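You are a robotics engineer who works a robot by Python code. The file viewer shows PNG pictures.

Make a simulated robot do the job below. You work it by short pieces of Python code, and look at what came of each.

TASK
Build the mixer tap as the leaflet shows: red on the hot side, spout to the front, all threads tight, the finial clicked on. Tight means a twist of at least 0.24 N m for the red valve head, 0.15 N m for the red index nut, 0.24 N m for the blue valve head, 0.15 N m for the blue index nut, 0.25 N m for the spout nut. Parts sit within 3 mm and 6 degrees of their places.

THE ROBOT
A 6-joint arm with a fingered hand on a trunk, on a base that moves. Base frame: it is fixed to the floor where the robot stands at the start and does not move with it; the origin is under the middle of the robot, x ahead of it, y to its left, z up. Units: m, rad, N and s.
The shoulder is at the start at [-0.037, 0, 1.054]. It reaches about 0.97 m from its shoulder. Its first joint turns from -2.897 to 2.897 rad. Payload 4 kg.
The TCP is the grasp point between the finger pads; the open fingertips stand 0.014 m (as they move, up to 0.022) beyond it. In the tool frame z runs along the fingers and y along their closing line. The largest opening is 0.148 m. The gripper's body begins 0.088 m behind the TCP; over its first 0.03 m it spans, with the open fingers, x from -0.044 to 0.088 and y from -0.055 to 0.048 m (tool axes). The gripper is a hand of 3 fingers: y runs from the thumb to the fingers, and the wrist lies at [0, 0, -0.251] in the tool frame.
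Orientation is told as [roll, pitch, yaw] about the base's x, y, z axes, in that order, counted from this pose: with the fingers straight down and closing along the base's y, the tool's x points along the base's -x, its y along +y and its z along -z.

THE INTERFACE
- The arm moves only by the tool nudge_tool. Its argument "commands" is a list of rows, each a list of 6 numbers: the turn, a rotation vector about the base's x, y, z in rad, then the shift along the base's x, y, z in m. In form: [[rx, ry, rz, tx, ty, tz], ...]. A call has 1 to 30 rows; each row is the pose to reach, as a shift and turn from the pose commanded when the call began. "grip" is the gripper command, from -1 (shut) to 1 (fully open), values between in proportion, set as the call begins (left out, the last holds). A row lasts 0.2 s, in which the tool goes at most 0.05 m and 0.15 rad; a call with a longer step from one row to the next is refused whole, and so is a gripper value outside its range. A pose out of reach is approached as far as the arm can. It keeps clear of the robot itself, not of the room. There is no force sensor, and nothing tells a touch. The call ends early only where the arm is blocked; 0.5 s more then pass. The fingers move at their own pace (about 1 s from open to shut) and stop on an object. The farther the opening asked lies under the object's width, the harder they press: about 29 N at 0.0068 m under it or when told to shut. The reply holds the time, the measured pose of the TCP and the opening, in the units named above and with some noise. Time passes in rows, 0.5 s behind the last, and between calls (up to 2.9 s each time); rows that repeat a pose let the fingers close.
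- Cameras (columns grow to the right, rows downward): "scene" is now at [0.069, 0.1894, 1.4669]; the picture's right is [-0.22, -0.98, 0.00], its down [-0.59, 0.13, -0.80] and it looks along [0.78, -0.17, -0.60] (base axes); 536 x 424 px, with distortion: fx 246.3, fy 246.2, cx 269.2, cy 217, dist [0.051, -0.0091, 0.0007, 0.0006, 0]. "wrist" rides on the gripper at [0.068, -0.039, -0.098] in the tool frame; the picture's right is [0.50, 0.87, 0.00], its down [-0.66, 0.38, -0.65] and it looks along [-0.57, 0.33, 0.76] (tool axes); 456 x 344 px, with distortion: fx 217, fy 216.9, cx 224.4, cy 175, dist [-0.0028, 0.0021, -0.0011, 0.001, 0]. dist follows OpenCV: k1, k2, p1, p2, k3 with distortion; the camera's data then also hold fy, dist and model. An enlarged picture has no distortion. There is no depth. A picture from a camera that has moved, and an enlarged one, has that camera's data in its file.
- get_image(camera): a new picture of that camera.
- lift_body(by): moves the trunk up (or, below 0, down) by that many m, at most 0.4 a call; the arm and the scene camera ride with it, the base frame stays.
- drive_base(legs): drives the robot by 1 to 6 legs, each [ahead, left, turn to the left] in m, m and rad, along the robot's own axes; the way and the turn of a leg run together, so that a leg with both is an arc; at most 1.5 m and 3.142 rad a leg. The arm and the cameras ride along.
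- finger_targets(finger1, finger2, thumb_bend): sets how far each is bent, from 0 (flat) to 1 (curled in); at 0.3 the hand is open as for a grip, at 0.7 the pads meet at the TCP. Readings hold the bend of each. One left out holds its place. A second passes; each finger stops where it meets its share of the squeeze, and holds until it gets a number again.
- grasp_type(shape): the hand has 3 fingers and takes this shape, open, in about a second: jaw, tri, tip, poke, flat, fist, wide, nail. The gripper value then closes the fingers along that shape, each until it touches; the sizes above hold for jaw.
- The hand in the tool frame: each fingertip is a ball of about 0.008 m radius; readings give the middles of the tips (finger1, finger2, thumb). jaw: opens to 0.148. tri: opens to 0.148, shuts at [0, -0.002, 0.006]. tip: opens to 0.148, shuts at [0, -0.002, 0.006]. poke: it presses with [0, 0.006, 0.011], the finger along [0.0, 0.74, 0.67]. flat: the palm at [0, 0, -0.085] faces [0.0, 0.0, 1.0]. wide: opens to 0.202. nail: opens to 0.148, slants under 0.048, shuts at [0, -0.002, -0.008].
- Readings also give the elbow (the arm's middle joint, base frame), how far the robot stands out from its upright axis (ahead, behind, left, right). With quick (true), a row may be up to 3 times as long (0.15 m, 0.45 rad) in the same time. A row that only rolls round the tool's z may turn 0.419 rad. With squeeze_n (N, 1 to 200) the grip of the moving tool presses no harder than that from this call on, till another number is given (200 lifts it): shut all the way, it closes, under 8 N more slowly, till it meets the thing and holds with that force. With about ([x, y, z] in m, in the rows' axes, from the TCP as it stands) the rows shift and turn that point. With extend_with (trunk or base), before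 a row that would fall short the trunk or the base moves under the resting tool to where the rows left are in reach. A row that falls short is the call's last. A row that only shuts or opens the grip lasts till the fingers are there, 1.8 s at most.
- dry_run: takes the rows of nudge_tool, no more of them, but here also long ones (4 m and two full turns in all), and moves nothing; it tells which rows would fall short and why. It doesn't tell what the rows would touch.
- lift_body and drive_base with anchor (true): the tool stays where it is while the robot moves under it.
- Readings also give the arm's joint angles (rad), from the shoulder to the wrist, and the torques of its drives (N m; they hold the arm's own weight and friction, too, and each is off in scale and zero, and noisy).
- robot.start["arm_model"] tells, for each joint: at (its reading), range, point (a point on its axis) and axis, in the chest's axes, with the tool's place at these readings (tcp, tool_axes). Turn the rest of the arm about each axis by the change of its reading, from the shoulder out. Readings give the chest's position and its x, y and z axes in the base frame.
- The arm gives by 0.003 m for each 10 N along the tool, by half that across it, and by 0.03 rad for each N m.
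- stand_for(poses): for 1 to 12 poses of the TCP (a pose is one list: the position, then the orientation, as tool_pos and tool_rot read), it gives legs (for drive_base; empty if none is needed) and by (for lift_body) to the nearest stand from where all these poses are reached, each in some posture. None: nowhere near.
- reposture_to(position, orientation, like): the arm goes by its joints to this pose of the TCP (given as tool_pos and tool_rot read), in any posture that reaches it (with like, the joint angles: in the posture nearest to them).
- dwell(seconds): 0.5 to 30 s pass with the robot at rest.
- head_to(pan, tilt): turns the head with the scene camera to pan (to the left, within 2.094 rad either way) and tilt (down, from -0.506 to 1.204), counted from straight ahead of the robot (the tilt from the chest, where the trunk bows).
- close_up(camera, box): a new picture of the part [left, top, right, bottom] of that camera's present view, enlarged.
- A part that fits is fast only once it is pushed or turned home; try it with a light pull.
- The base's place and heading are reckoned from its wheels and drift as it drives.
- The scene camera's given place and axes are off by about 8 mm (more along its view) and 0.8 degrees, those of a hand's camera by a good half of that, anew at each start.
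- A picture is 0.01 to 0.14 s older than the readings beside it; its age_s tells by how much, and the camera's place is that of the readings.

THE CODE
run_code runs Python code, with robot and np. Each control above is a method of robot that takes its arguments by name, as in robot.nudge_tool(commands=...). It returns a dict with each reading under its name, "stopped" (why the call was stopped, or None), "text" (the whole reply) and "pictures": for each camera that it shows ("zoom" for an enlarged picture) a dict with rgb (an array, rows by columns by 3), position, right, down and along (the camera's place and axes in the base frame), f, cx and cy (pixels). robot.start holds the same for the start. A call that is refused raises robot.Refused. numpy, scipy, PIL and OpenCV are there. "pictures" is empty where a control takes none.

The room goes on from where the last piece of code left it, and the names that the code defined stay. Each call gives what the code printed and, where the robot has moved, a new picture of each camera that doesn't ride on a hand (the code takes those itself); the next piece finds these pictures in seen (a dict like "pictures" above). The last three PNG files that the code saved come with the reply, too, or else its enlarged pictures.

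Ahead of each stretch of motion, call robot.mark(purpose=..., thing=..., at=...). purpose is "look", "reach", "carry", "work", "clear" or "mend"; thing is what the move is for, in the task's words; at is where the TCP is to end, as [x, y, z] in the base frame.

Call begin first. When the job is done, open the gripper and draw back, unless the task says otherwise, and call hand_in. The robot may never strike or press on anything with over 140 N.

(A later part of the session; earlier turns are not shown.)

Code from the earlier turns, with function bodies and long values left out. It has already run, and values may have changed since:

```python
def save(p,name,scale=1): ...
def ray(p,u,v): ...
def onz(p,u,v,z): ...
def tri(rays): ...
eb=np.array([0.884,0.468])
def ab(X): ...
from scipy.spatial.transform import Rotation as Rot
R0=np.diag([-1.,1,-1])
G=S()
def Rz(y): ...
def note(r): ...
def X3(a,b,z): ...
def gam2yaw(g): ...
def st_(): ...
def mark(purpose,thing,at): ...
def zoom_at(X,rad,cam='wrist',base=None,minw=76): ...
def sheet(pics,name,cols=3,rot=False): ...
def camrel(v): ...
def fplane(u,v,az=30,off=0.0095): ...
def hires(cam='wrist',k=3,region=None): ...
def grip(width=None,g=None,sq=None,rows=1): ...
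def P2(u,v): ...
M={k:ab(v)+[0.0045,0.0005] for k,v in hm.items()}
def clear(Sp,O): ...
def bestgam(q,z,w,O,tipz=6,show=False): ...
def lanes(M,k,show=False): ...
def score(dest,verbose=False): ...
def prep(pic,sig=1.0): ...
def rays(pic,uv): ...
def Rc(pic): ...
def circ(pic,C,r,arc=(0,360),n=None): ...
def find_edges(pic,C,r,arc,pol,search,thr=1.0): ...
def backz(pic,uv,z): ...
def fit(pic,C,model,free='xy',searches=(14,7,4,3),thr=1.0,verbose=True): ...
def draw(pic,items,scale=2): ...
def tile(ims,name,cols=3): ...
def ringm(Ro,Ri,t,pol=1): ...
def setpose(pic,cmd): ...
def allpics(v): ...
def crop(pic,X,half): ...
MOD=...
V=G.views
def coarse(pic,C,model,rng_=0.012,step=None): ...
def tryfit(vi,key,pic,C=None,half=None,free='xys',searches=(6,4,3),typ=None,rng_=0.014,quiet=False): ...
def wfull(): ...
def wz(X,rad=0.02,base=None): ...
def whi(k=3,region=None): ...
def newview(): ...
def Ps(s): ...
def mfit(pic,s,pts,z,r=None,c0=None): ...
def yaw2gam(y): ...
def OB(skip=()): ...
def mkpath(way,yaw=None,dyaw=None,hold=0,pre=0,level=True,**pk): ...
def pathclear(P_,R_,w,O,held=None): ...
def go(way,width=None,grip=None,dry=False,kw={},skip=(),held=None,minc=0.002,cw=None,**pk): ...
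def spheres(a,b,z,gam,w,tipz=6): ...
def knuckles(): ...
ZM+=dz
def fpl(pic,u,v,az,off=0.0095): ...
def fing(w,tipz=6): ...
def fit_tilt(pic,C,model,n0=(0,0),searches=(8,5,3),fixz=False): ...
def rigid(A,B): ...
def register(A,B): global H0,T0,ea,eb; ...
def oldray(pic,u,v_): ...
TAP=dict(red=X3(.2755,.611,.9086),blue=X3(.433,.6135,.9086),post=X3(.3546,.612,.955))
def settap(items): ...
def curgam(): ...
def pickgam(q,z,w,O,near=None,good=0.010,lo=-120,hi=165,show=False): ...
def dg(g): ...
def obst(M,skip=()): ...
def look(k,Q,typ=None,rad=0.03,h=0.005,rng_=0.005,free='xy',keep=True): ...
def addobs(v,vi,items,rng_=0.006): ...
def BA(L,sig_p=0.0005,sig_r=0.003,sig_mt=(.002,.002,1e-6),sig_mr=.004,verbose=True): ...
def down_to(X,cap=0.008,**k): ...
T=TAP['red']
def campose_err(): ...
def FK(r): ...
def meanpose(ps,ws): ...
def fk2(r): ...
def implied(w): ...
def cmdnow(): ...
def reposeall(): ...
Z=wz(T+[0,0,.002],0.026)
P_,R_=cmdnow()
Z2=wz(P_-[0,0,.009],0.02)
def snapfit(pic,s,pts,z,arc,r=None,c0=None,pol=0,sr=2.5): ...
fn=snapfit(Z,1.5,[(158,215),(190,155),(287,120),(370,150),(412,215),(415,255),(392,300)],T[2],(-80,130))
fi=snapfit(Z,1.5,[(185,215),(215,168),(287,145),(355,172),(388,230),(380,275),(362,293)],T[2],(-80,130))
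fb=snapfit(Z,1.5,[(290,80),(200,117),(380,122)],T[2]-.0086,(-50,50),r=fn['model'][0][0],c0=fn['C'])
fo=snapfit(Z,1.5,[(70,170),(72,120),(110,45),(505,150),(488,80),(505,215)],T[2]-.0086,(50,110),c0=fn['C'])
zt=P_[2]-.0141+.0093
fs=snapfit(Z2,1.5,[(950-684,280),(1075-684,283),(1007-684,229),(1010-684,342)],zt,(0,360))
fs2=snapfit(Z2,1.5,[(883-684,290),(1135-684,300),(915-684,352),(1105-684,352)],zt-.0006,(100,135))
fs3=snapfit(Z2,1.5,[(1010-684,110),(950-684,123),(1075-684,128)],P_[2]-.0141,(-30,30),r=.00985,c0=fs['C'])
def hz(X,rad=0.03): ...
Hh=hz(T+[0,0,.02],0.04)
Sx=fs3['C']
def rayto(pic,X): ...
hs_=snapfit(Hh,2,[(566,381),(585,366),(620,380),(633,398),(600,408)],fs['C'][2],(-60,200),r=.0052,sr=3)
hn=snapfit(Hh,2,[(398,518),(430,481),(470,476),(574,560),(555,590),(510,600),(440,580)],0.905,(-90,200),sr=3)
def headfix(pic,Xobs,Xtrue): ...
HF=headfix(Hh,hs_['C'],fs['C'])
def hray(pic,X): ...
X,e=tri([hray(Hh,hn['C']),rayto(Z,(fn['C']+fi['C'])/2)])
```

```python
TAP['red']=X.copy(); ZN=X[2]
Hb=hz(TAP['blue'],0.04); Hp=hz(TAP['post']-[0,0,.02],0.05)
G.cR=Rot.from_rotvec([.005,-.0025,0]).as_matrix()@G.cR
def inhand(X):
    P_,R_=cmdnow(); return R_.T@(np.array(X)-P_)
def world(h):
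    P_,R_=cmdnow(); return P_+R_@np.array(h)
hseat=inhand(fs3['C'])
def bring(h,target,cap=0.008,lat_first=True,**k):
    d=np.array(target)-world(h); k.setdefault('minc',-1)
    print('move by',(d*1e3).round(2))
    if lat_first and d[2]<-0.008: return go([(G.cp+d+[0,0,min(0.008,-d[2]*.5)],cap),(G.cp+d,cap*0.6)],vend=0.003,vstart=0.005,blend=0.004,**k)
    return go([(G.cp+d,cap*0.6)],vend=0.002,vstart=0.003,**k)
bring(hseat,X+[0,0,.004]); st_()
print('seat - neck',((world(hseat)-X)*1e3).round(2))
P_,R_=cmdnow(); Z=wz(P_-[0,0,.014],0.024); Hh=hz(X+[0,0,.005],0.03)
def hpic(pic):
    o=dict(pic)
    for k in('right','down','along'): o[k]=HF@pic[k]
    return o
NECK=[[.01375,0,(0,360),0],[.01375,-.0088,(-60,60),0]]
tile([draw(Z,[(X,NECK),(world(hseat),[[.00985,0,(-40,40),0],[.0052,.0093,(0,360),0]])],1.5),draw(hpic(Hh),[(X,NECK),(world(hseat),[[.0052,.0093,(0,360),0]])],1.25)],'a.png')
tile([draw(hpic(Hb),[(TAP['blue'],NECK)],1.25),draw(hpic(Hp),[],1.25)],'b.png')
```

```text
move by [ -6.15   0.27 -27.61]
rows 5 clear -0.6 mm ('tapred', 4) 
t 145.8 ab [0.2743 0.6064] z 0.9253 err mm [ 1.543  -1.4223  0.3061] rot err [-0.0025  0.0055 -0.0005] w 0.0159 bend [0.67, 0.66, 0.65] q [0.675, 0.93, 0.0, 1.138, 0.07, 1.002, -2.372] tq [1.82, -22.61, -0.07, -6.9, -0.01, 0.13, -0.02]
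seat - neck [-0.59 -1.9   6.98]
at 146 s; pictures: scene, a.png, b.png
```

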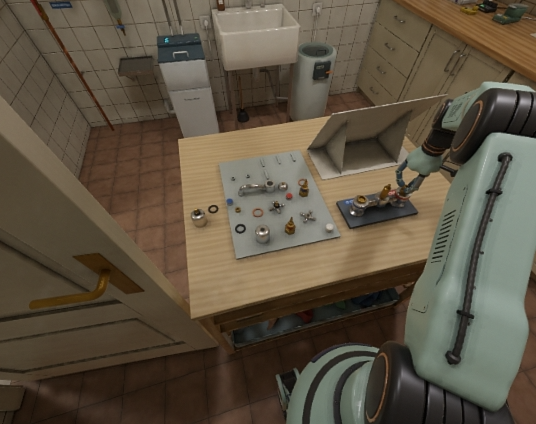

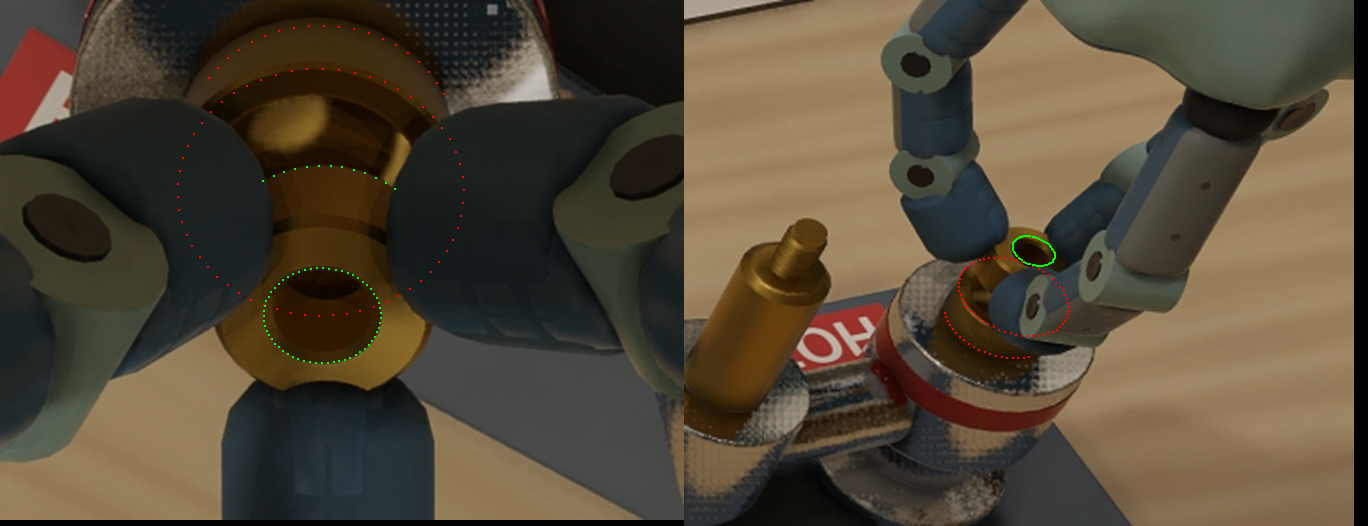

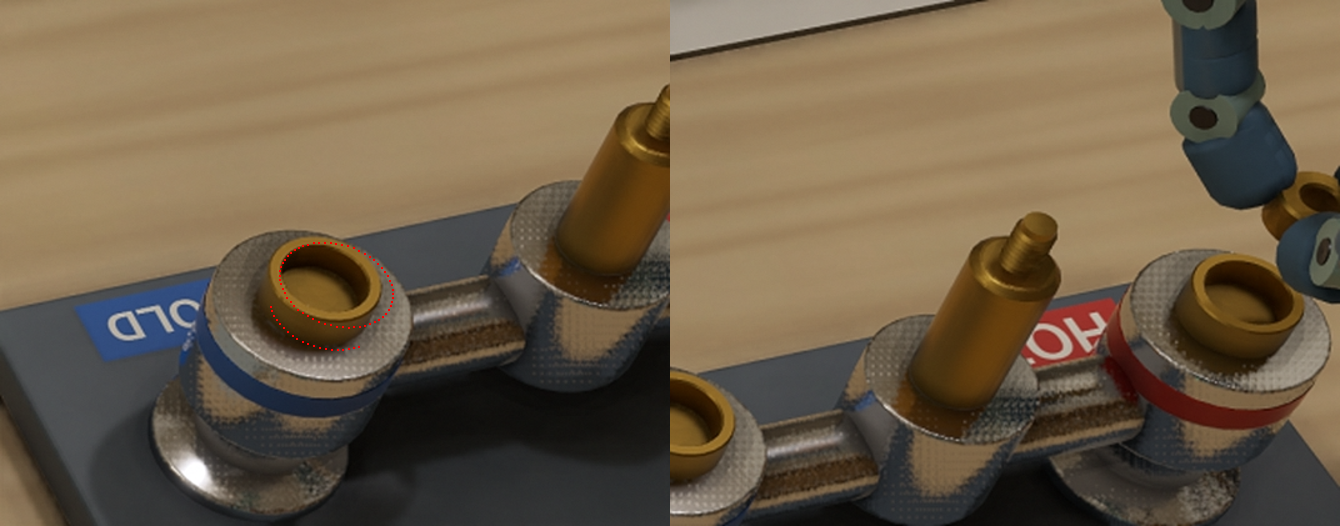

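```python
hb=snapfit(hpic(Hb),1.25,[(268,272),(290,243),(325,236),(380,285),(365,312),(330,320),(290,305)],ZN,(0,360),sr=3); TAP['blue']=hb['C']
print(np.linalg.norm(TAP['blue']-TAP['red']),ab(TAP['blue']),ab(TAP['red']))
mid=(TAP['blue']+TAP['red'])/2; o,d=ray(hpic(Hp),*Ps(1.25)(1039-670,226)); t=((mid[:2]-o[:2])@d[:2])/(d[:2]@d[:2]); print('post top',o+t*d,mid); TAP['post']=np.r_[mid[:2],(o+t*d)[2]]
def settap(items):
    G.extra=[o for o in G.extra if not o[0].startswith('tap')]; zp=TAP['post'][2]
    base=[('red',.025,ZN-.009),('red',.0137,ZN),('blue',.025,ZN-.009),('blue',.0137,ZN),('post',.02,ZN-.009),('post',.011,zp-.01),('post',.0048,zp)]
    G.extra+=[('tap'+k,*ab(TAP[k]),r,z) for k,r,z in base+items]
settap([])
bring(hseat,X+[0,0,.0015]); st_()
print('seat - neck',((world(hseat)-X)*1e3).round(2))
def both(X,model,held=None,name='a.png',wr=0.024,hr=0.03,dz=0.0):
    Z=wz(np.array(X)+[0,0,dz+.003],wr); Hh=hpic(hz(np.array(X)+[0,0,dz+.005],hr)); it=[(X,model)]+([(world(held[0]),held[1])] if held else [])
    tile([draw(Z,it,1.5),draw(Hh,it,1.25)],name); return Z,Hh
SEATH=[[.00985,0,(-40,40),0],[.0052,.0093,(0,360),0]]
Z,Hh=both(X,NECK,(hseat,SEATH))
```

```text
manual [ 1.0239 -0.0648  0.9042] 13.66 snap [ 1.0238 -0.0647  0.9042] 13.54 [106] 0.31
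0.16031618862388775 [0.4318 0.6076] [0.2714 0.6064]
post top [0.9846 0.0055 0.9502] [0.9845 0.0051 0.9042]
move by [ 0.59  1.9  -5.48]
rows 2 clear -1.6 mm ('tapred', 1) 
t 146.4 ab [0.2715 0.6074] z 0.9194 err mm [ 0.4517 -0.4229 -0.1165] rot err [-0.0036  0.0036 -0.0005] w 0.0159 bend [0.67, 0.66, 0.65] q [0.679, 0.939, 0.0, 1.136, 0.07, 0.995, -2.374] tq [1.75, -22.98, 0.01, -6.54, 0.05, 0.02, -0.03]
seat - neck [-0.6   0.94  1.66]
at 146 s; pictures: scene, a.png
```

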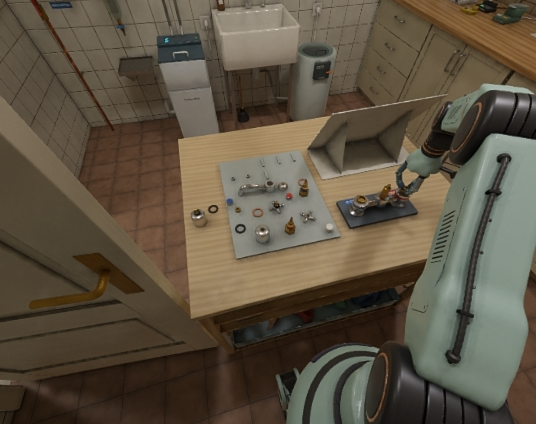

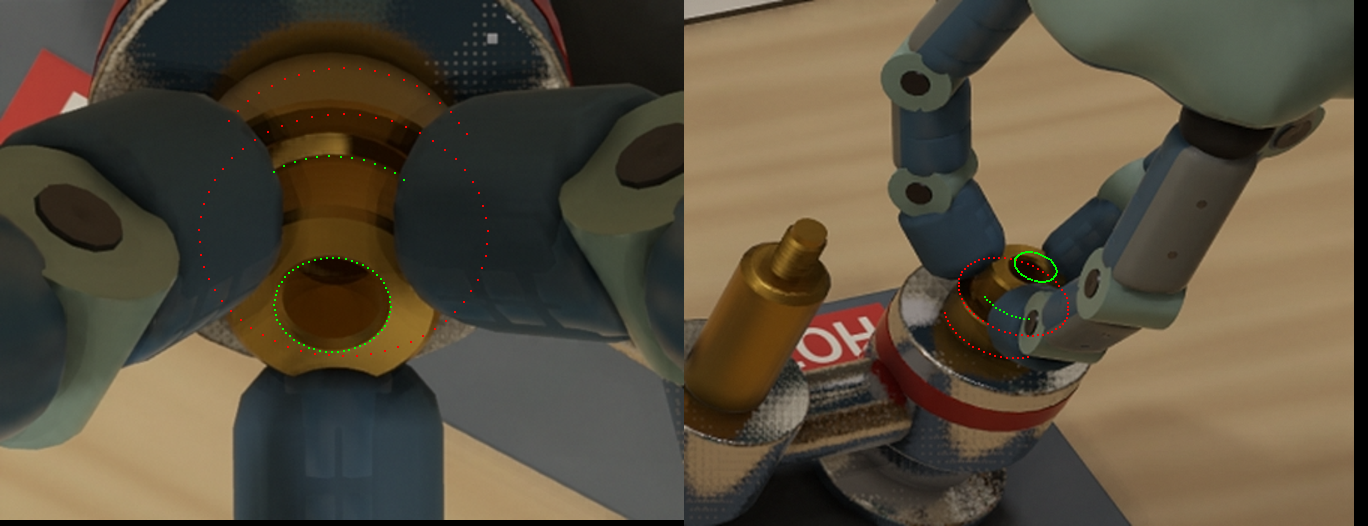

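```python
go([(G.cp+[0,0,-.0026],0.003)],vend=0.002,vstart=0.003,minc=-1); st_()
Z=wz(X+[0,0,.003],0.024)
grip(width=0.032); st_()
Z2=wz(X+[0,0,.003],0.024); tile([draw(Z,[],1.5),draw(Z2,[],1.5)],'a.png')
```

```text
rows 1 clear -4.1 mm ('tapred', 0) 
t 147.0 ab [0.273 0.608] z 0.9189 err mm [ 1.7517 -1.4229  1.9835] rot err [-0.0025  0.0055 -0.0005] w 0.0159 bend [0.68, 0.66, 0.65] q [0.679, 0.942, 0.0, 1.136, 0.07, 0.993, -2.375] tq [1.51, -20.28, -0.12, -5.05, -0.06, -0.09, -0.01]
t 148.2 ab [0.2727 0.6067] z 0.9159 err mm [ 0.4517 -1.8229 -1.0165] rot err [-0.002   0.0047 -0.0005] w 0.0314 bend [0.61, 0.61, 0.62] q [0.679, 0.944, 0.0, 1.138, 0.072, 0.99, -2.375] tq [1.44, -22.79, 0.18, -6.21, 0.06, -0.03, 0.01]
at 148 s; pictures: scene, a.png
```

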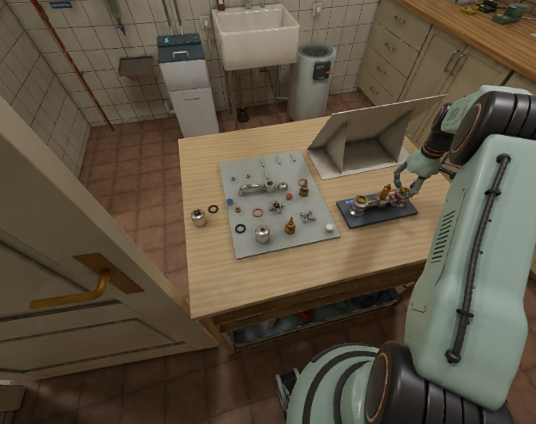

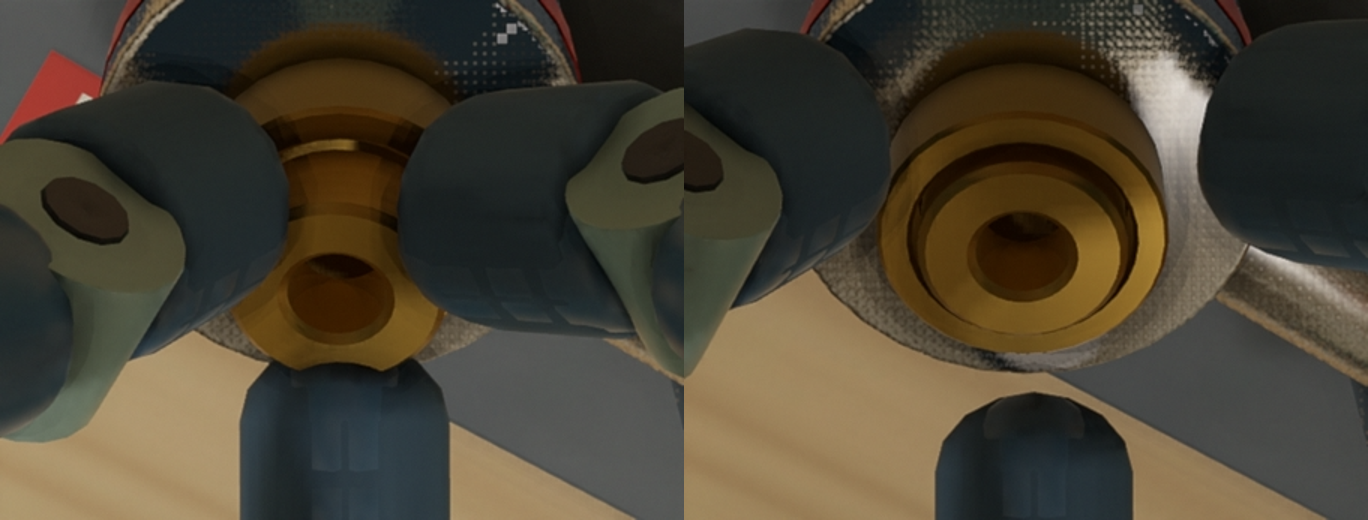

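```python
o=684
fa=snapfit(Z2,1.5,[(880-o,235),(1168-o,235),(1024-o,352),(925-o,315),(1125-o,315)],ZN-.0004,(70,290))
fb=snapfit(Z2,1.5,[(911-o,235),(1137-o,235),(1024-o,143),(950-o,168),(1100-o,168)],ZN,(-100,100))
fc=snapfit(Z2,1.5,[(1024-o,63),(950-o,80),(1100-o,80),(900-o,128),(1148-o,128)],ZN-.009,(-65,65),r=.0137,c0=fa['C'])
for h in (0.001,.002,.003): fd=snapfit(Z2,1.5,[(967-o,255),(1079-o,255),(1023-o,212),(1023-o,301)],ZN+h,(0,360))
Q=X3(*M['seatB'],ZM); mark('reach','seat',Q+[0,0,.014]); p=G.cp.copy()
g=pickgam(M['seatB'],ZM+.014,0.032,OB(('seatB',)),show=True)
go([(np.r_[p[:2],0.98],0.03),(np.r_[Q[:2],0.965],0.045),(Q+[0,0,.03],0.02)],dyaw=dg(g),yaw_seg=[1],blend=0.04,vstart=0.005,skip=('seatB',)); st_()
v,vi,f=look('seatB',Q)
tile([draw(f['pic'],[(f['C'],f['model'])],1.2),draw(v['full'],[],1.2)],'a.png')
```

```text
manual [0.9449 0.0751 0.9038] 13.74 snap [0.9445 0.0747 0.9038] 13.6 [71] 0.47
manual [0.9449 0.0749 0.9042] 10.8 snap [0.9447 0.075  0.9042] 10.99 [56] 0.13
manual [0.9451 0.0755 0.8952] 13.7 snap [0.9449 0.0755 0.8952] 13.7 [42] 0.38
manual [0.9443 0.074  0.9052] 5.27 snap [0.9442 0.0741 0.9052] 5.31 [120] 0.24
manual [0.9446 0.0746 0.9062] 5.22 snap [0.9445 0.0747 0.9062] 5.26 [120] 0.24
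manual [0.9449 0.0753 0.9072] 5.17 snap [0.9448 0.0753 0.9072] 5.21 [120] 0.24
[(0, -7), (5, -6), (10, -5), (15, -3), (20, 0), (25, 3), (30, 6), (35, 5), (40, 4), (45, 4), (50, 3), (55, 3), (60, 3), (65, 3), (70, 3), (75, 4), (80, 4), (85, 5), (90, 4), (95, 0), (100, -2), (105, -4), (110, -6), (115, -6)]
gamma 150 clear 5.5
rows 21 clear 3.2 mm ('tapred', 0) 
t 152.8 ab [0.8443 0.5042] z 0.8592 err mm [ 0.7721 -1.0062 -0.3713] rot err [-0.0026  0.0015 -0.0018] w 0.0313 bend [0.61, 0.61, 0.62] q [-0.269, 0.974, 0.0, 1.23, -0.03, 0.848, -1.806] tq [-0.51, -22.61, 0.08, -5.61, -0.03, -0.07, 0.03]
22 seatB [0.844  0.5034] z 0.8296 r0 9.85 [53, 43] rms 0.41
offset mm [ -0.05  -1.17 -30.  ]
at 153 s; pictures: scene, a.png
```

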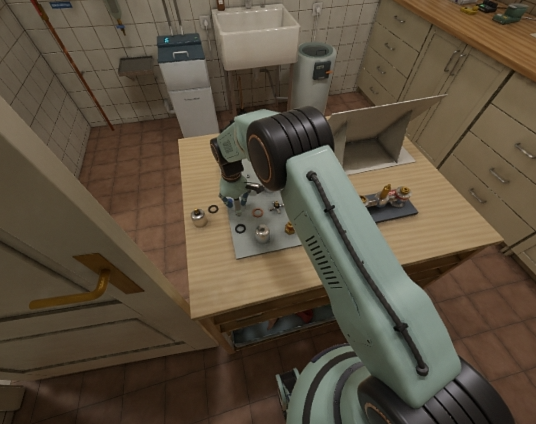

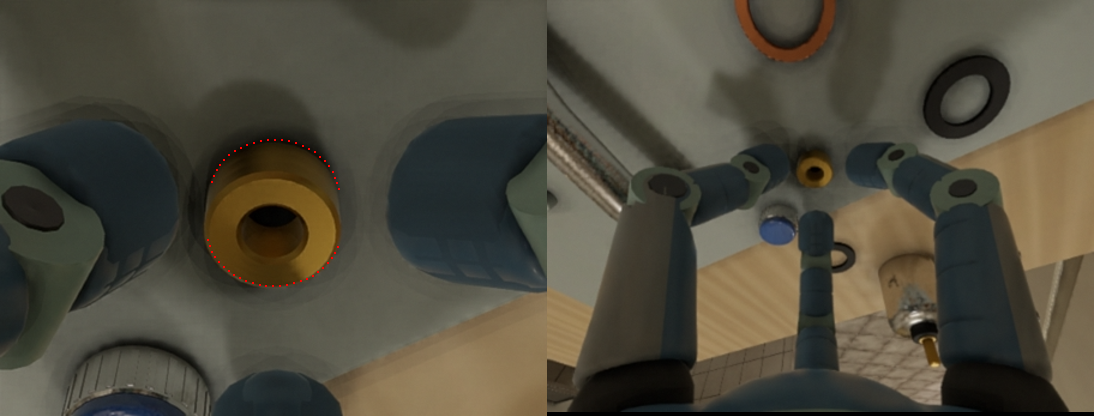

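```python
TAP['red']=np.array([0.9449,0.0750,ZN]); TAP['blue']=TAP['blue']+[-.0002,0,0]
NECK=[[.0137,-.0004,(0,360),0],[.0109,0,(0,360),0],[.0137,-.0096,(-60,60),0]]
Q=f['C']; bring([0,0,0],Q+[0,0,.0141],skip=('seatB',))
T=TAP['blue']; mark('carry','seat',T+[0,0,.013])
grip(g=-1,sq=10); st_(); M.pop('seatB'); hz0=cmdnow()[0][2]-ZM; print('held at',hz0)
p=G.cp.copy()
go([(np.r_[p[:2],0.955],0.03),(np.r_[T[:2],0.955],0.045),(T+[0,0,.014+.009],0.012)],blend=0.025,vstart=0.004,vend=0.003,held=(.01,.014)); st_()
def seat_in_hand():
    P_,R_=cmdnow(); Z2=wz(P_-[0,0,.009],0.02)
    m=[[.00985,.0,(-28,28),0],[.0052,.0093,(0,360),0]]
    C=coarse(Z2,P_-[0,0,.0141],m,0.003,0.0002); f=fit(Z2,C,m,'xy',searches=(3,2.5)); return inhand(f['C']),f
def neck_fit(T,arcs=50,rng_=0.004):
    Z=wz(T+[0,0,.001],0.024); m=[[.0137,-.0004,(-arcs,arcs),0],[.0109,0,(-arcs,arcs),0],[.0137,-.0096,(-60,60),0]]
    C=coarse(Z,T,m,rng_,0.0002); return fit(Z,C,m,'xy',searches=(3,2.5))
hseat,fs=seat_in_hand(); fn=neck_fit(T); print('in hand',hseat*1e3,'neck-map',(fn['C']-T)*1e3,'seat-neck',(fs['C']-fn['C'])*1e3)
Z,Hh=both(fn['C'],NECK,(hseat,SEATH))
```

```text
move by [ -1.13   0.51 -15.94]
rows 3 clear 5.4 mm ('bluenut', 2) 
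t 154.3 ab [0.8435 0.5037] z 0.8456 err mm [ 1.0007 -1.117   1.9641] rot err [-0.0043  0.0026 -0.0018] w 0.0126 bend [0.65, 0.65, 0.67] q [-0.265, 1.002, 0.0, 1.222, -0.031, 0.829, -1.808] tq [-0.02, -20.21, 0.05, -4.51, 0.09, 0.11, 0.0]
held at 0.01574891077679408
rows 17 clear 6.0 mm ('tapblue', 16) 
t 158.1 ab [0.4331 0.6063] z 0.9275 err mm [-0.2231 -1.8089  0.292 ] rot err [-0.0026  0.0015 -0.0018] w 0.0152 bend [0.66, 0.66, 0.67] q [0.456, 0.705, 0.0, 1.576, 0.059, 0.778, -2.59] tq [0.9, -19.58, 0.08, -5.77, -0.07, -0.03, 0.07]
C [ 1.0251 -0.0664  0.914 ] r [9.85, 5.2] n [9, 118] rms 0.56
C [ 1.0245 -0.0629  0.9042] r [13.7, 10.9, 13.7] n [18, 6, 40] rms 0.41
in hand [ 0.1797  1.9732 14.0978] neck-map [0.8746 1.7921 0.    ] seat-neck [ 0.5535 -3.4607  9.7766]
at 158 s; pictures: scene, a.png
```

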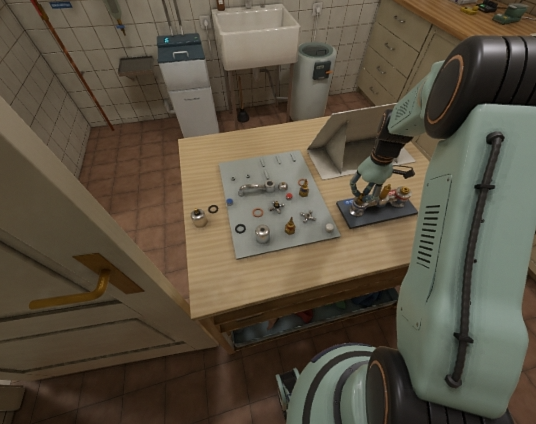

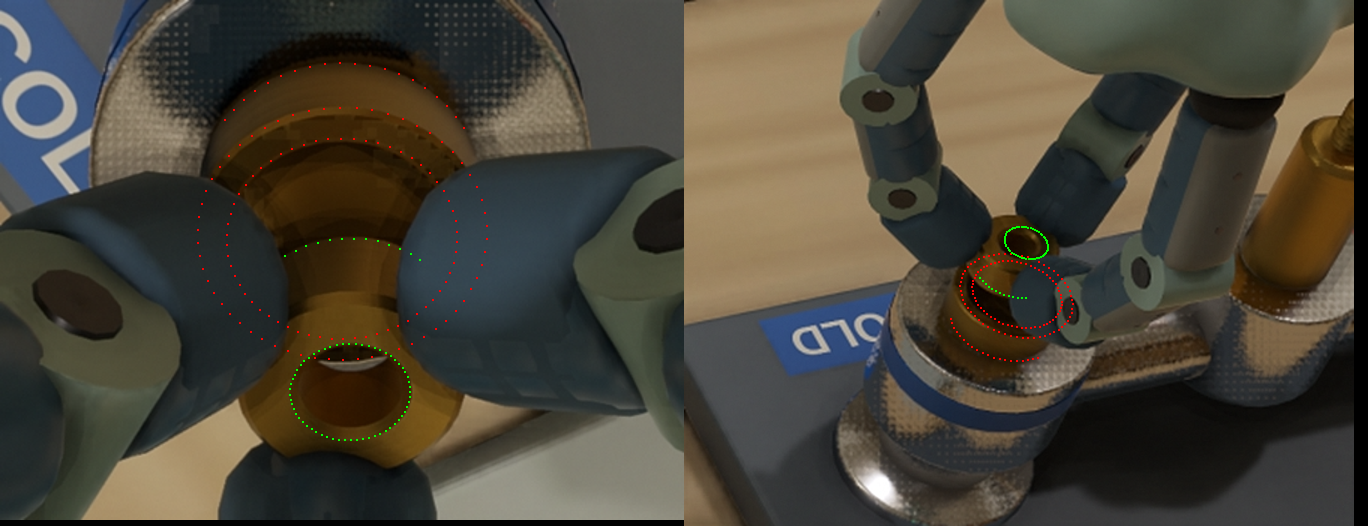

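```python
HRAY={'blue':rayto(hpic(Hb),hb['C']),'red':hray(Hh0 if False else hz(TAP['red']),hn['C'])}
def tri2(wpic,Cw,hr):
    X,e=tri([rayto(wpic,Cw),hr]); return X,e[0]*2e3
fn=fit(Z,T+[0.0003,0.0008,0],[[.0137,-.0004,(-50,50),0],[.0109,0,(-45,45),0]],'xy',searches=(3,2.5))
fsh=snapfit(Hh,1.25,[(1001-684,238),(1020-684,226),(1044-684,247),(1025-684,258)],fs['C'][2]+.0093,(-90,200),r=.0052,sr=3)
Xs,e1=tri2(fs['pic'],fs['C']+[0,0,.0093],rayto(Hh,fsh['C'])); Xn,e2=tri2(Z,fn['C'],HRAY['blue'])
print(Xs,e1,Xn,e2,'seat bottom - neck',(Xs-Xn)*1e3-[0,0,9.3])
tile([draw(Z,[(fn['C'],fn['model'])],1.5),draw(Hh,[(fsh['C'],fsh['model']),(TAP['blue'],NECK)],1.25)],'a.png')
```

```text
C [ 1.0241 -0.0636  0.9042] r [13.7, 10.9] n [30, 19] rms 0.64
manual [ 1.0249 -0.0672  0.9233] 5.2 snap [ 1.0253 -0.068   0.9233] 5.2 [84] 0.27
[ 1.0248 -0.0675  0.9222] 0.865491214499384 [ 1.0238 -0.0643  0.9037] 0.922613335130804 seat bottom - neck [ 0.9445 -3.2425  9.2129]
at 158 s; pictures: a.png
```

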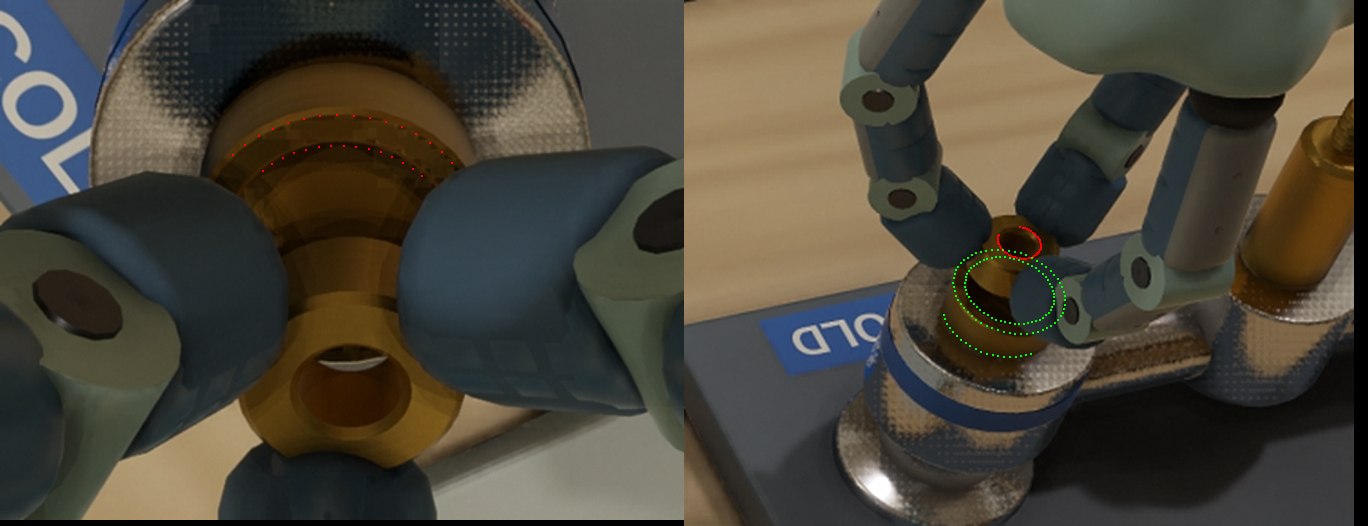

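```python
def moveby(d,cap=0.006,**k):
    d=np.array(d,float); k.setdefault('minc',-1)
    if d[2]<-0.005: return go([(G.cp+d*[1,1,0.55],cap),(G.cp+d,cap*0.6)],vend=0.002,vstart=0.004,blend=0.002,**k)
    return go([(G.cp+d,cap*0.6)],vend=0.002,vstart=0.003,**k)
moveby([-.0009,.0032,-.0077]); st_()
def seatcheck(T,key):
    hseat,fs=seat_in_hand()
    Z=wz(T+[0,0,.003],0.024); Hh=hpic(hz(T+[0,0,.005],0.03))
    m=[[.0137,-.0004,(-32,32),0],[.0109,0,(-30,30),0]]
    fn=fit(Z,coarse(Z,T,m+[[.0137,-.0096,(-60,60),0]],0.0025,0.0002),m,'xy',searches=(3,2.5))
    m=[[.0052,0,(0,360),0]]; fsh=fit(Hh,coarse(Hh,fs['C']+[0,0,.0093],[[.0046,0,(0,360),1]],0.003,0.0002),m,'xy',searches=(3,2.5))
    Xs,e1=tri2(fs['pic'],fs['C']+[0,0,.0093],rayto(Hh,fsh['C'])); Xn,e2=tri2(Z,fn['C'],HRAY[key])
    print('e',round(e1,2),round(e2,2),'seat bottom - neck',(Xs-Xn)*1e3-[0,0,9.3],'wrist only',(fs['C']-fn['C'])*1e3)
    tile([draw(Z,[(fn['C'],fn['model']),(fs['C'],fs['model'])],1.5),draw(Hh,[(fsh['C'],fsh['model']),(T,NECK)],1.25)],'a.png')
seatcheck(T,'blue')
```

```text
rows 2 clear -1.7 mm ('tapblue', 1) 
t 158.7 ab [0.43   0.6087] z 0.9202 err mm [ 1.2769 -1.1089  0.692 ] rot err [-0.0026  0.0015 -0.0018] w 0.0152 bend [0.66, 0.66, 0.67] q [0.461, 0.719, 0.0, 1.576, 0.061, 0.766, -2.595] tq [1.53, -18.98, 0.14, -5.88, 0.06, -0.07, -0.08]
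C [ 1.0255 -0.0632  0.9062] r [9.85, 5.2] n [13, 117] rms 0.47
C [ 1.025  -0.0633  0.9042] r [13.7, 10.9] n [20, 8] rms 0.49
C [ 1.0252 -0.0649  0.9155] r [5.2] n [107] rms 0.32
e 1.17 1.65 seat bottom - neck [ 0.5901 -0.1664  1.384 ] wrist only [0.4369 0.0753 1.9791]
at 159 s; pictures: scene, a.png
```

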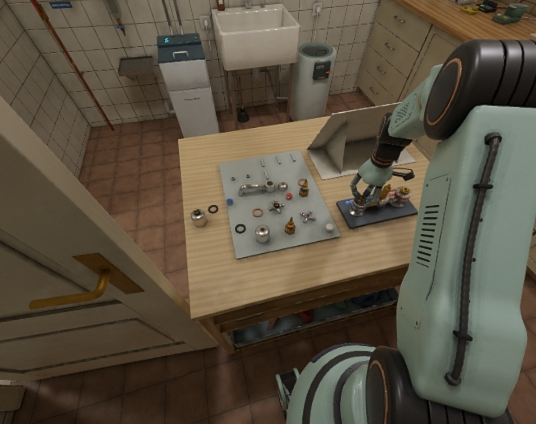

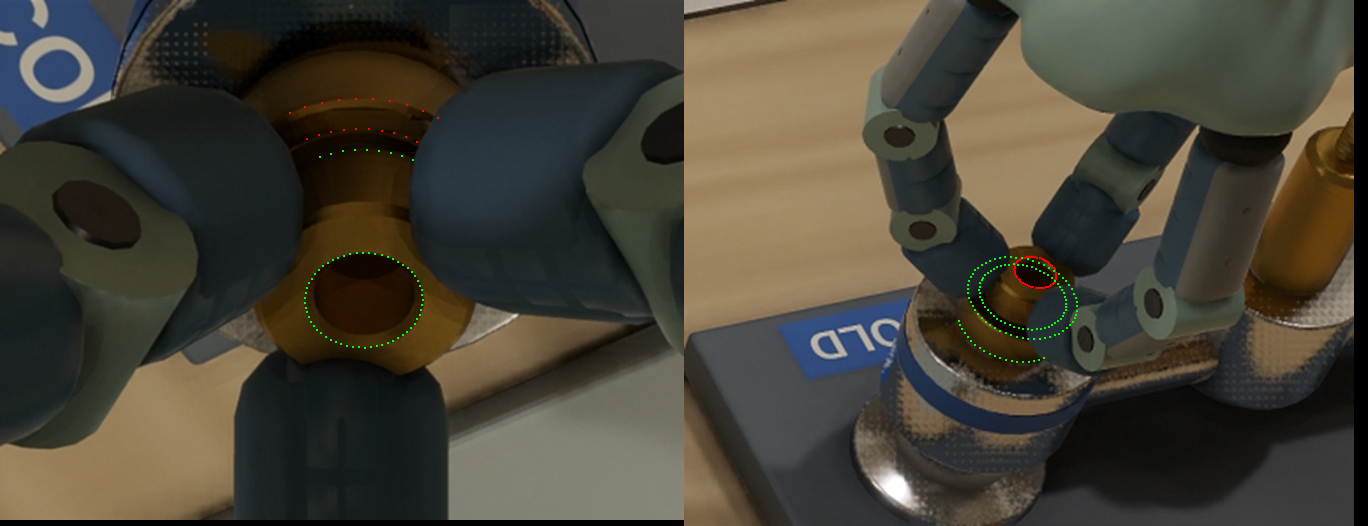

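```python
moveby([-.0004,0,-.0017])
grip(width=0.032); st_()
Z2=wz(T+[0,0,.003],0.024); Hh=hpic(hz(TAP['post']-[0,0,.045],0.11)); tile([draw(Z2,[],1.5),draw(Hh,[],1.25)],'a.png')
G.shape='nail'
for k in('washA','washB'): pickgam(M[k],ZM-.001,0.047,OB((k,)),show=True)
for k in('red','blue'): pickgam(ab(TAP[k]),ZN-.004,0.047,OB(('tap'+k,)),show=True)
G.shape='jaw'
```

```text
rows 1 clear -3.4 mm ('tapblue', 0) 
t 160.4 ab [0.4281 0.6076] z 0.9179 err mm [-0.2231 -0.0089  0.092 ] rot err [-0.0026  0.0015 -0.0018] w 0.0338 bend [0.61, 0.61, 0.61] q [0.461, 0.724, 0.0, 1.573, 0.061, 0.763, -2.595] tq [1.28, -20.11, 0.31, -5.65, -0.01, 0.01, -0.02]
[(0, -15), (5, -17), (10, -20), (15, -22), (20, -18), (25, -16), (30, -12), (35, -8), (40, -3), (45, 2), (50, 4), (55, 1), (60, 0), (65, 0), (70, 1), (75, 2), (80, 5), (85, 7), (90, 9), (95, 7), (100, 3), (105, -1), (110, -6), (115, -11)]
gamma -30 clear 11.2
[(0, -11), (5, -11), (10, -11), (15, -11), (20, -10), (25, -9), (30, -8), (35, -5), (40, 0), (45, 4), (50, 9), (55, 13), (60, 17), (65, 20), (70, 16), (75, 12), (80, 8), (85, 4), (90, -1), (95, -5), (100, -8), (105, -10), (110, -10), (115, -11)]
gamma 75 clear 12.4
[(0, 34), (5, 34), (10, 35), (15, 33), (20, 30), (25, 25), (30, 19), (35, 13), (40, 8), (45, 3), (50, -1), (55, -4), (60, -5), (65, -5), (70, -2), (75, 2), (80, 7), (85, 12), (90, 18), (95, 23), (100, 29), (105, 32), (110, 36), (115, 39)]
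gamma 150 clear 18.9
[(0, -6), (5, -5), (10, -2), (15, 2), (20, 7), (25, 12), (30, 18), (35, 23), (40, 29), (45, 32), (50, 36), (55, 39), (60, 42), (65, 40), (70, 36), (75, 33), (80, 29), (85, 24), (90, 18), (95, 13), (100, 7), (105, 2), (110, -2), (115, -5)]
gamma 150 clear 17.8
at 160 s; pictures: scene, a.png
```

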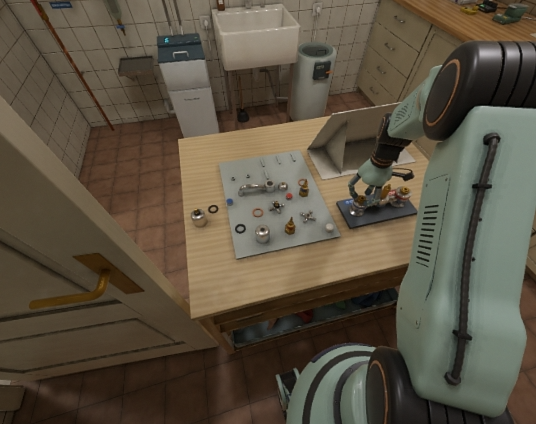

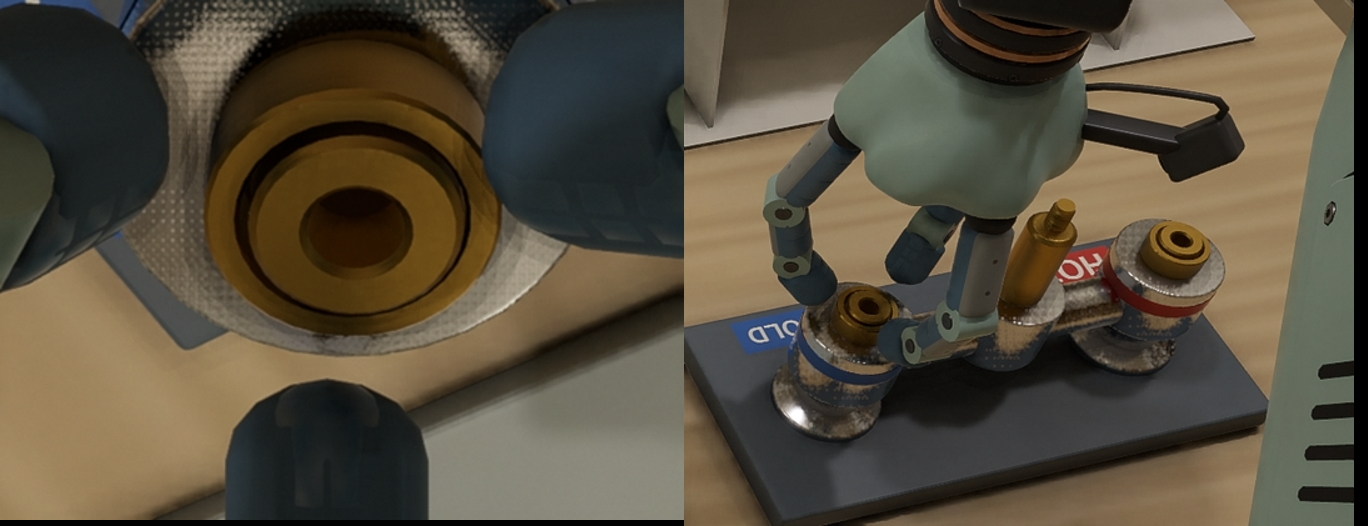

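```python
Q=X3(*M['washA'],ZM); mark('reach','copper washer',Q); p=G.cp.copy()
go([(np.r_[p[:2],0.965],0.03),(np.r_[Q[:2],0.965],0.04)],dyaw=dg(90),yaw_seg=[1],blend=0.03,vstart=0.005)
print(clear(spheres(*ab(G.cp),G.cp[2],90,0.148,14),OB()))
r=note(robot.grasp_type(shape='nail')); G.shape='nail'
go([(Q+[0,0,.025],0.015)],width=0.047,pre=2,skip=('washA',)); st_()
v,vi,f=look('washA',Q,rad=0.035,h=0.002,rng_=0.008)
f2=fit(f['pic'],f['C'],MOD['wash'],'xyz',searches=(3,3))
tile([draw(f['pic'],[(f['C'],f['model'])],1.5),draw(v['full'],[],1.5)],'a.png')
```

```text
rows 12 clear 3.0 mm ('tapblue', 0) 
(np.float64(0.04995343178548861), 'leaflet')
rows 10 clear 15.4 mm ('bluehead', 9) 
t 168.3 ab [0.5715 0.426 ] z 0.8561 err mm [ 0.8469 -0.5855  1.5287] rot err [0.001  0.001  0.0052] w 0.0482 bend [0.61, 0.61, 0.5] q [0.152, 1.196, 0.0, 0.761, 0.012, 1.098, -1.21] tq [0.48, -24.97, 0.13, -6.74, 0.04, -0.05, 0.02]
23 washA [0.5709 0.4284] z 0.8296 r0 19.54 [53, 53, 43, 26] rms 0.54
offset mm [  2.63   1.11 -25.  ]
C [ 0.9342 -0.2734  0.8289] r [19.54, 19.54, 14.54, 14.54] n [53, 53, 43, 43] rms 0.48
at 168 s; pictures: scene, a.png
```

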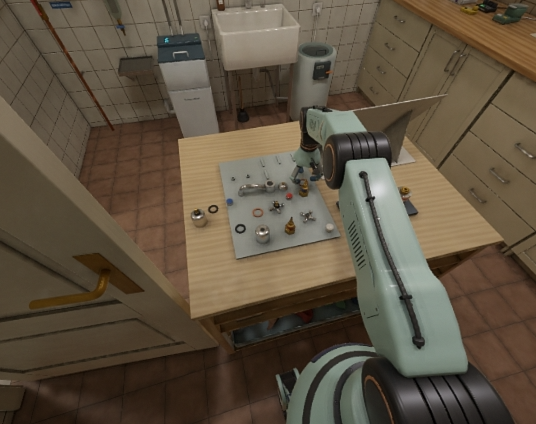

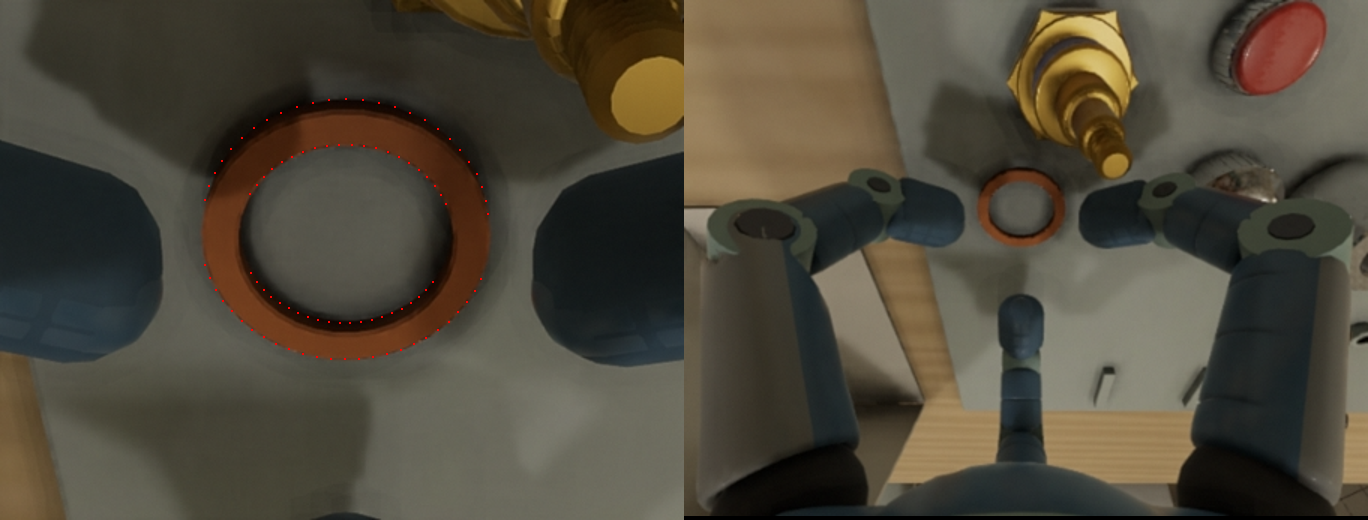

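```python
w=v['full']; Zb=wz(X3(.586,.483,ZM+.04),0.045,base=w); save(Zb,'a.png',1.5)
o,d=ray(w,*Ps(1.5)(1116-684,163))
for h in (.07,.075,.08,.085,.09): print(h,ab(onz(w,*Ps(1.5)(1116-684,163),ZM+h)))
print('hex top centre',[ab(onz(w,*Ps(1.5)(1073-684,80),ZM+h)) for h in(.016,.02)])
save(hpic(hz(G.cp+[0,0,.06],0.09)),'b.png',1.5)
```

```text
0.07 [0.5878 0.4795]
0.075 [0.5863 0.4816]
0.08 [0.5847 0.4838]
0.085 [0.5832 0.4859]
0.09 [0.5817 0.488 ]
hex top centre [array([0.5862, 0.4824]), array([0.5856, 0.4832])]
at 168 s; pictures: a.png, b.png
```

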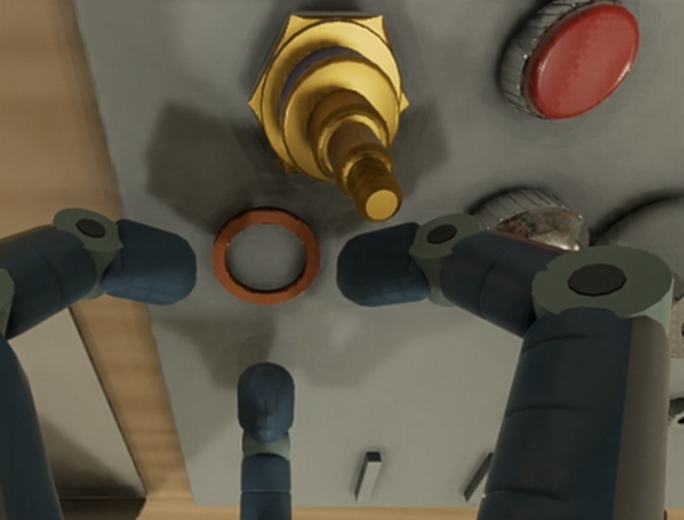

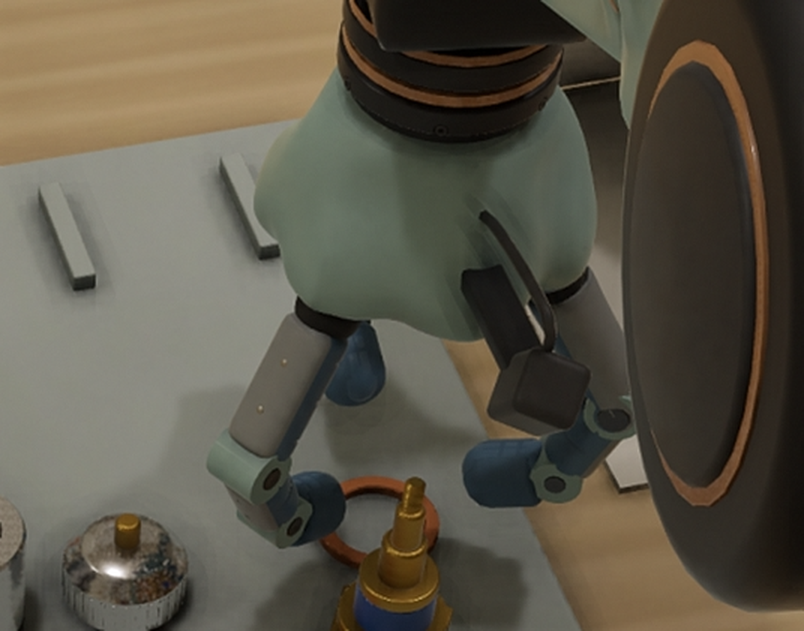

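```python
M['bluehead']=np.array([0.586,0.4824])
Q=f['C']+np.r_[-0.0006*eb,0]
bring([0,0,0],Q+[0,0,-.0032],skip=('washA',)); st_()
mark('carry','copper washer',TAP['red']+[0,0,-.009])
grip(g=-1,sq=5); st_()
p=G.cp.copy(); go([(p+[0,0,0.03],0.008)],vstart=0.004,skip=('washA',),minc=-1); st_(); print(G.last['fingertips'])
def ring_in_hand(typ):
    P_,R_=cmdnow(); Z1=wz(P_,0.03); m=[list(q) for q in MOD[typ]]; m[0][2]=(100,260); m[1][2]=(-35,35)
    C=coarse(Z1,P_+[0,0,.0005],m,0.005,0.0003); f=fit_tilt(Z1,C,m,searches=(6,4,3)); h=inhand(f['C']); print('in hand',h*1e3); return h,f
hw,fw=ring_in_hand('wash'); draw(fw['pic'],[(fw['C'],fw['model'])],1.5).save('a.png')
```

```text
move by [  1.14   1.15 -28.67]
rows 5 clear 7.9 mm ('bluehead', 4) 
t 169.5 ab [0.5713 0.4279] z 0.8286 err mm [ 1.2115 -0.6329  2.6971] rot err [-0.001   0.003   0.0032] w 0.0479 bend [0.61, 0.61, 0.5] q [0.152, 1.239, 0.0, 0.749, 0.014, 1.065, -1.21] tq [0.71, -21.38, 0.11, -5.65, -0.04, -0.21, 0.02]
t 170.2 ab [0.5709 0.4276] z 0.8281 err mm [ 0.8115 -0.4329  2.1971] rot err [0.0011 0.003  0.0012] w 0.0361 bend [0.65, 0.66, 0.55] q [0.152, 1.241, 0.0, 0.745, 0.012, 1.065, -1.21] tq [0.47, -21.8, 0.25, -5.51, 0.07, 0.06, -0.03]
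rows 4 clear 8.8 mm ('bluehead', 0) 
t 171.4 ab [0.5712 0.4254] z 0.8569 err mm [-0.9885 -1.7329  0.9971] rot err [0.0011 0.003  0.0012] w 0.0331 bend [0.66, 0.67, 0.54] q [0.152, 1.189, 0.0, 0.77, 0.012, 1.094, -1.21] tq [0.63, -23.8, -0.16, -6.92, 0.01, 0.14, -0.03]
[[0.0202, 0.0115, -0.0089], [-0.0201, 0.0116, -0.0082], [-0.0001, -0.024, -0.009]]
C [ 0.9349 -0.274   0.857 ] normal [ 0.0022 -0.021   0.9998] tilt deg 1.2 inl 139 161 rms 0.45
in hand [ 1.7325 -0.6693 -0.1123]
at 171 s; pictures: scene, a.png
```

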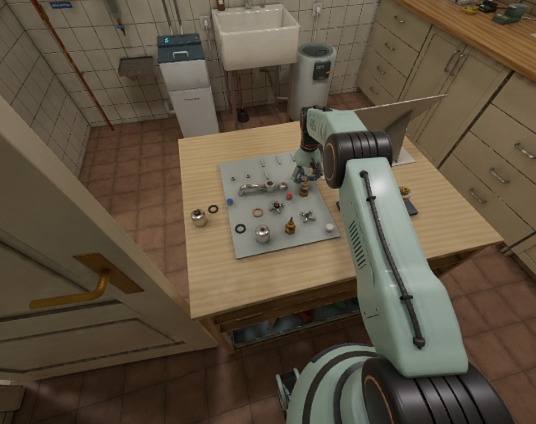

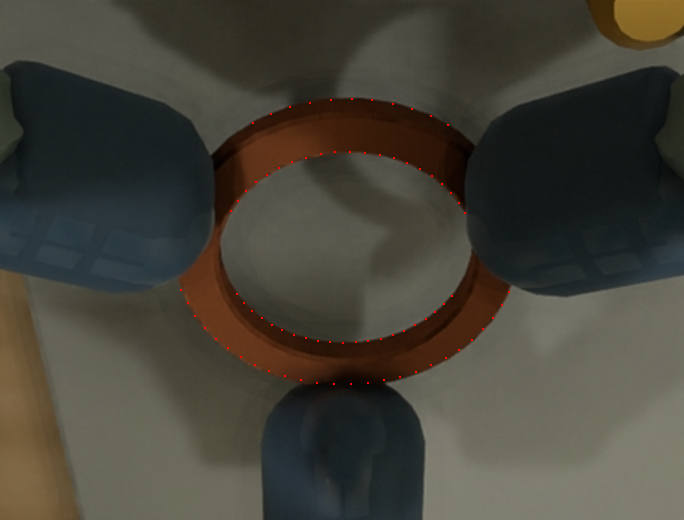

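```python
M.pop('washA'); T=TAP['red']; p=G.cp.copy()
def cmd_for(h,X,g):
    R=Rz(gam2yaw(g))@R0; return np.array(X)-R@np.array(h)
t=cmd_for(hw,T+[0,0,.009],112)
go([(np.r_[p[:2],0.975],0.02),(np.r_[t[:2],0.975],0.035),(t,0.012)],dyaw=dg(112),yaw_seg=[1],blend=0.025,vstart=0.004,vend=0.003,held=(.02,.001)); st_()
hw,fw=ring_in_hand('wash')
RINGW=[[.01954,.0022,(0,360),0],[.01454,.0022,(0,360),0]]
Z,Hh=both(T,NECK+[[.0052,.0025,(0,360),0]],(hw,RINGW),wr=0.03,hr=0.035,dz=0.003)
```

```text
rows 21 clear 8.8 mm ('tapred', 20) 
t 176.0 ab [0.2719 0.6041] z 0.9127 err mm [-0.2221 -0.2547 -0.3957] rot err [-0.     -0.      0.0004] w 0.0319 bend [0.66, 0.67, 0.54] q [0.674, 0.956, 0.0, 1.121, 0.066, 0.995, -2.142] tq [1.39, -22.46, -0.34, -6.74, 0.01, -0.07, 0.08]
C [0.9447 0.0743 0.9132] normal [ 0.0201 -0.0343  0.9992] tilt deg 2.3 inl 119 144 rms 0.55
in hand [ 1.4726 -0.8515  0.4868]
at 176 s; pictures: scene, a.png
```

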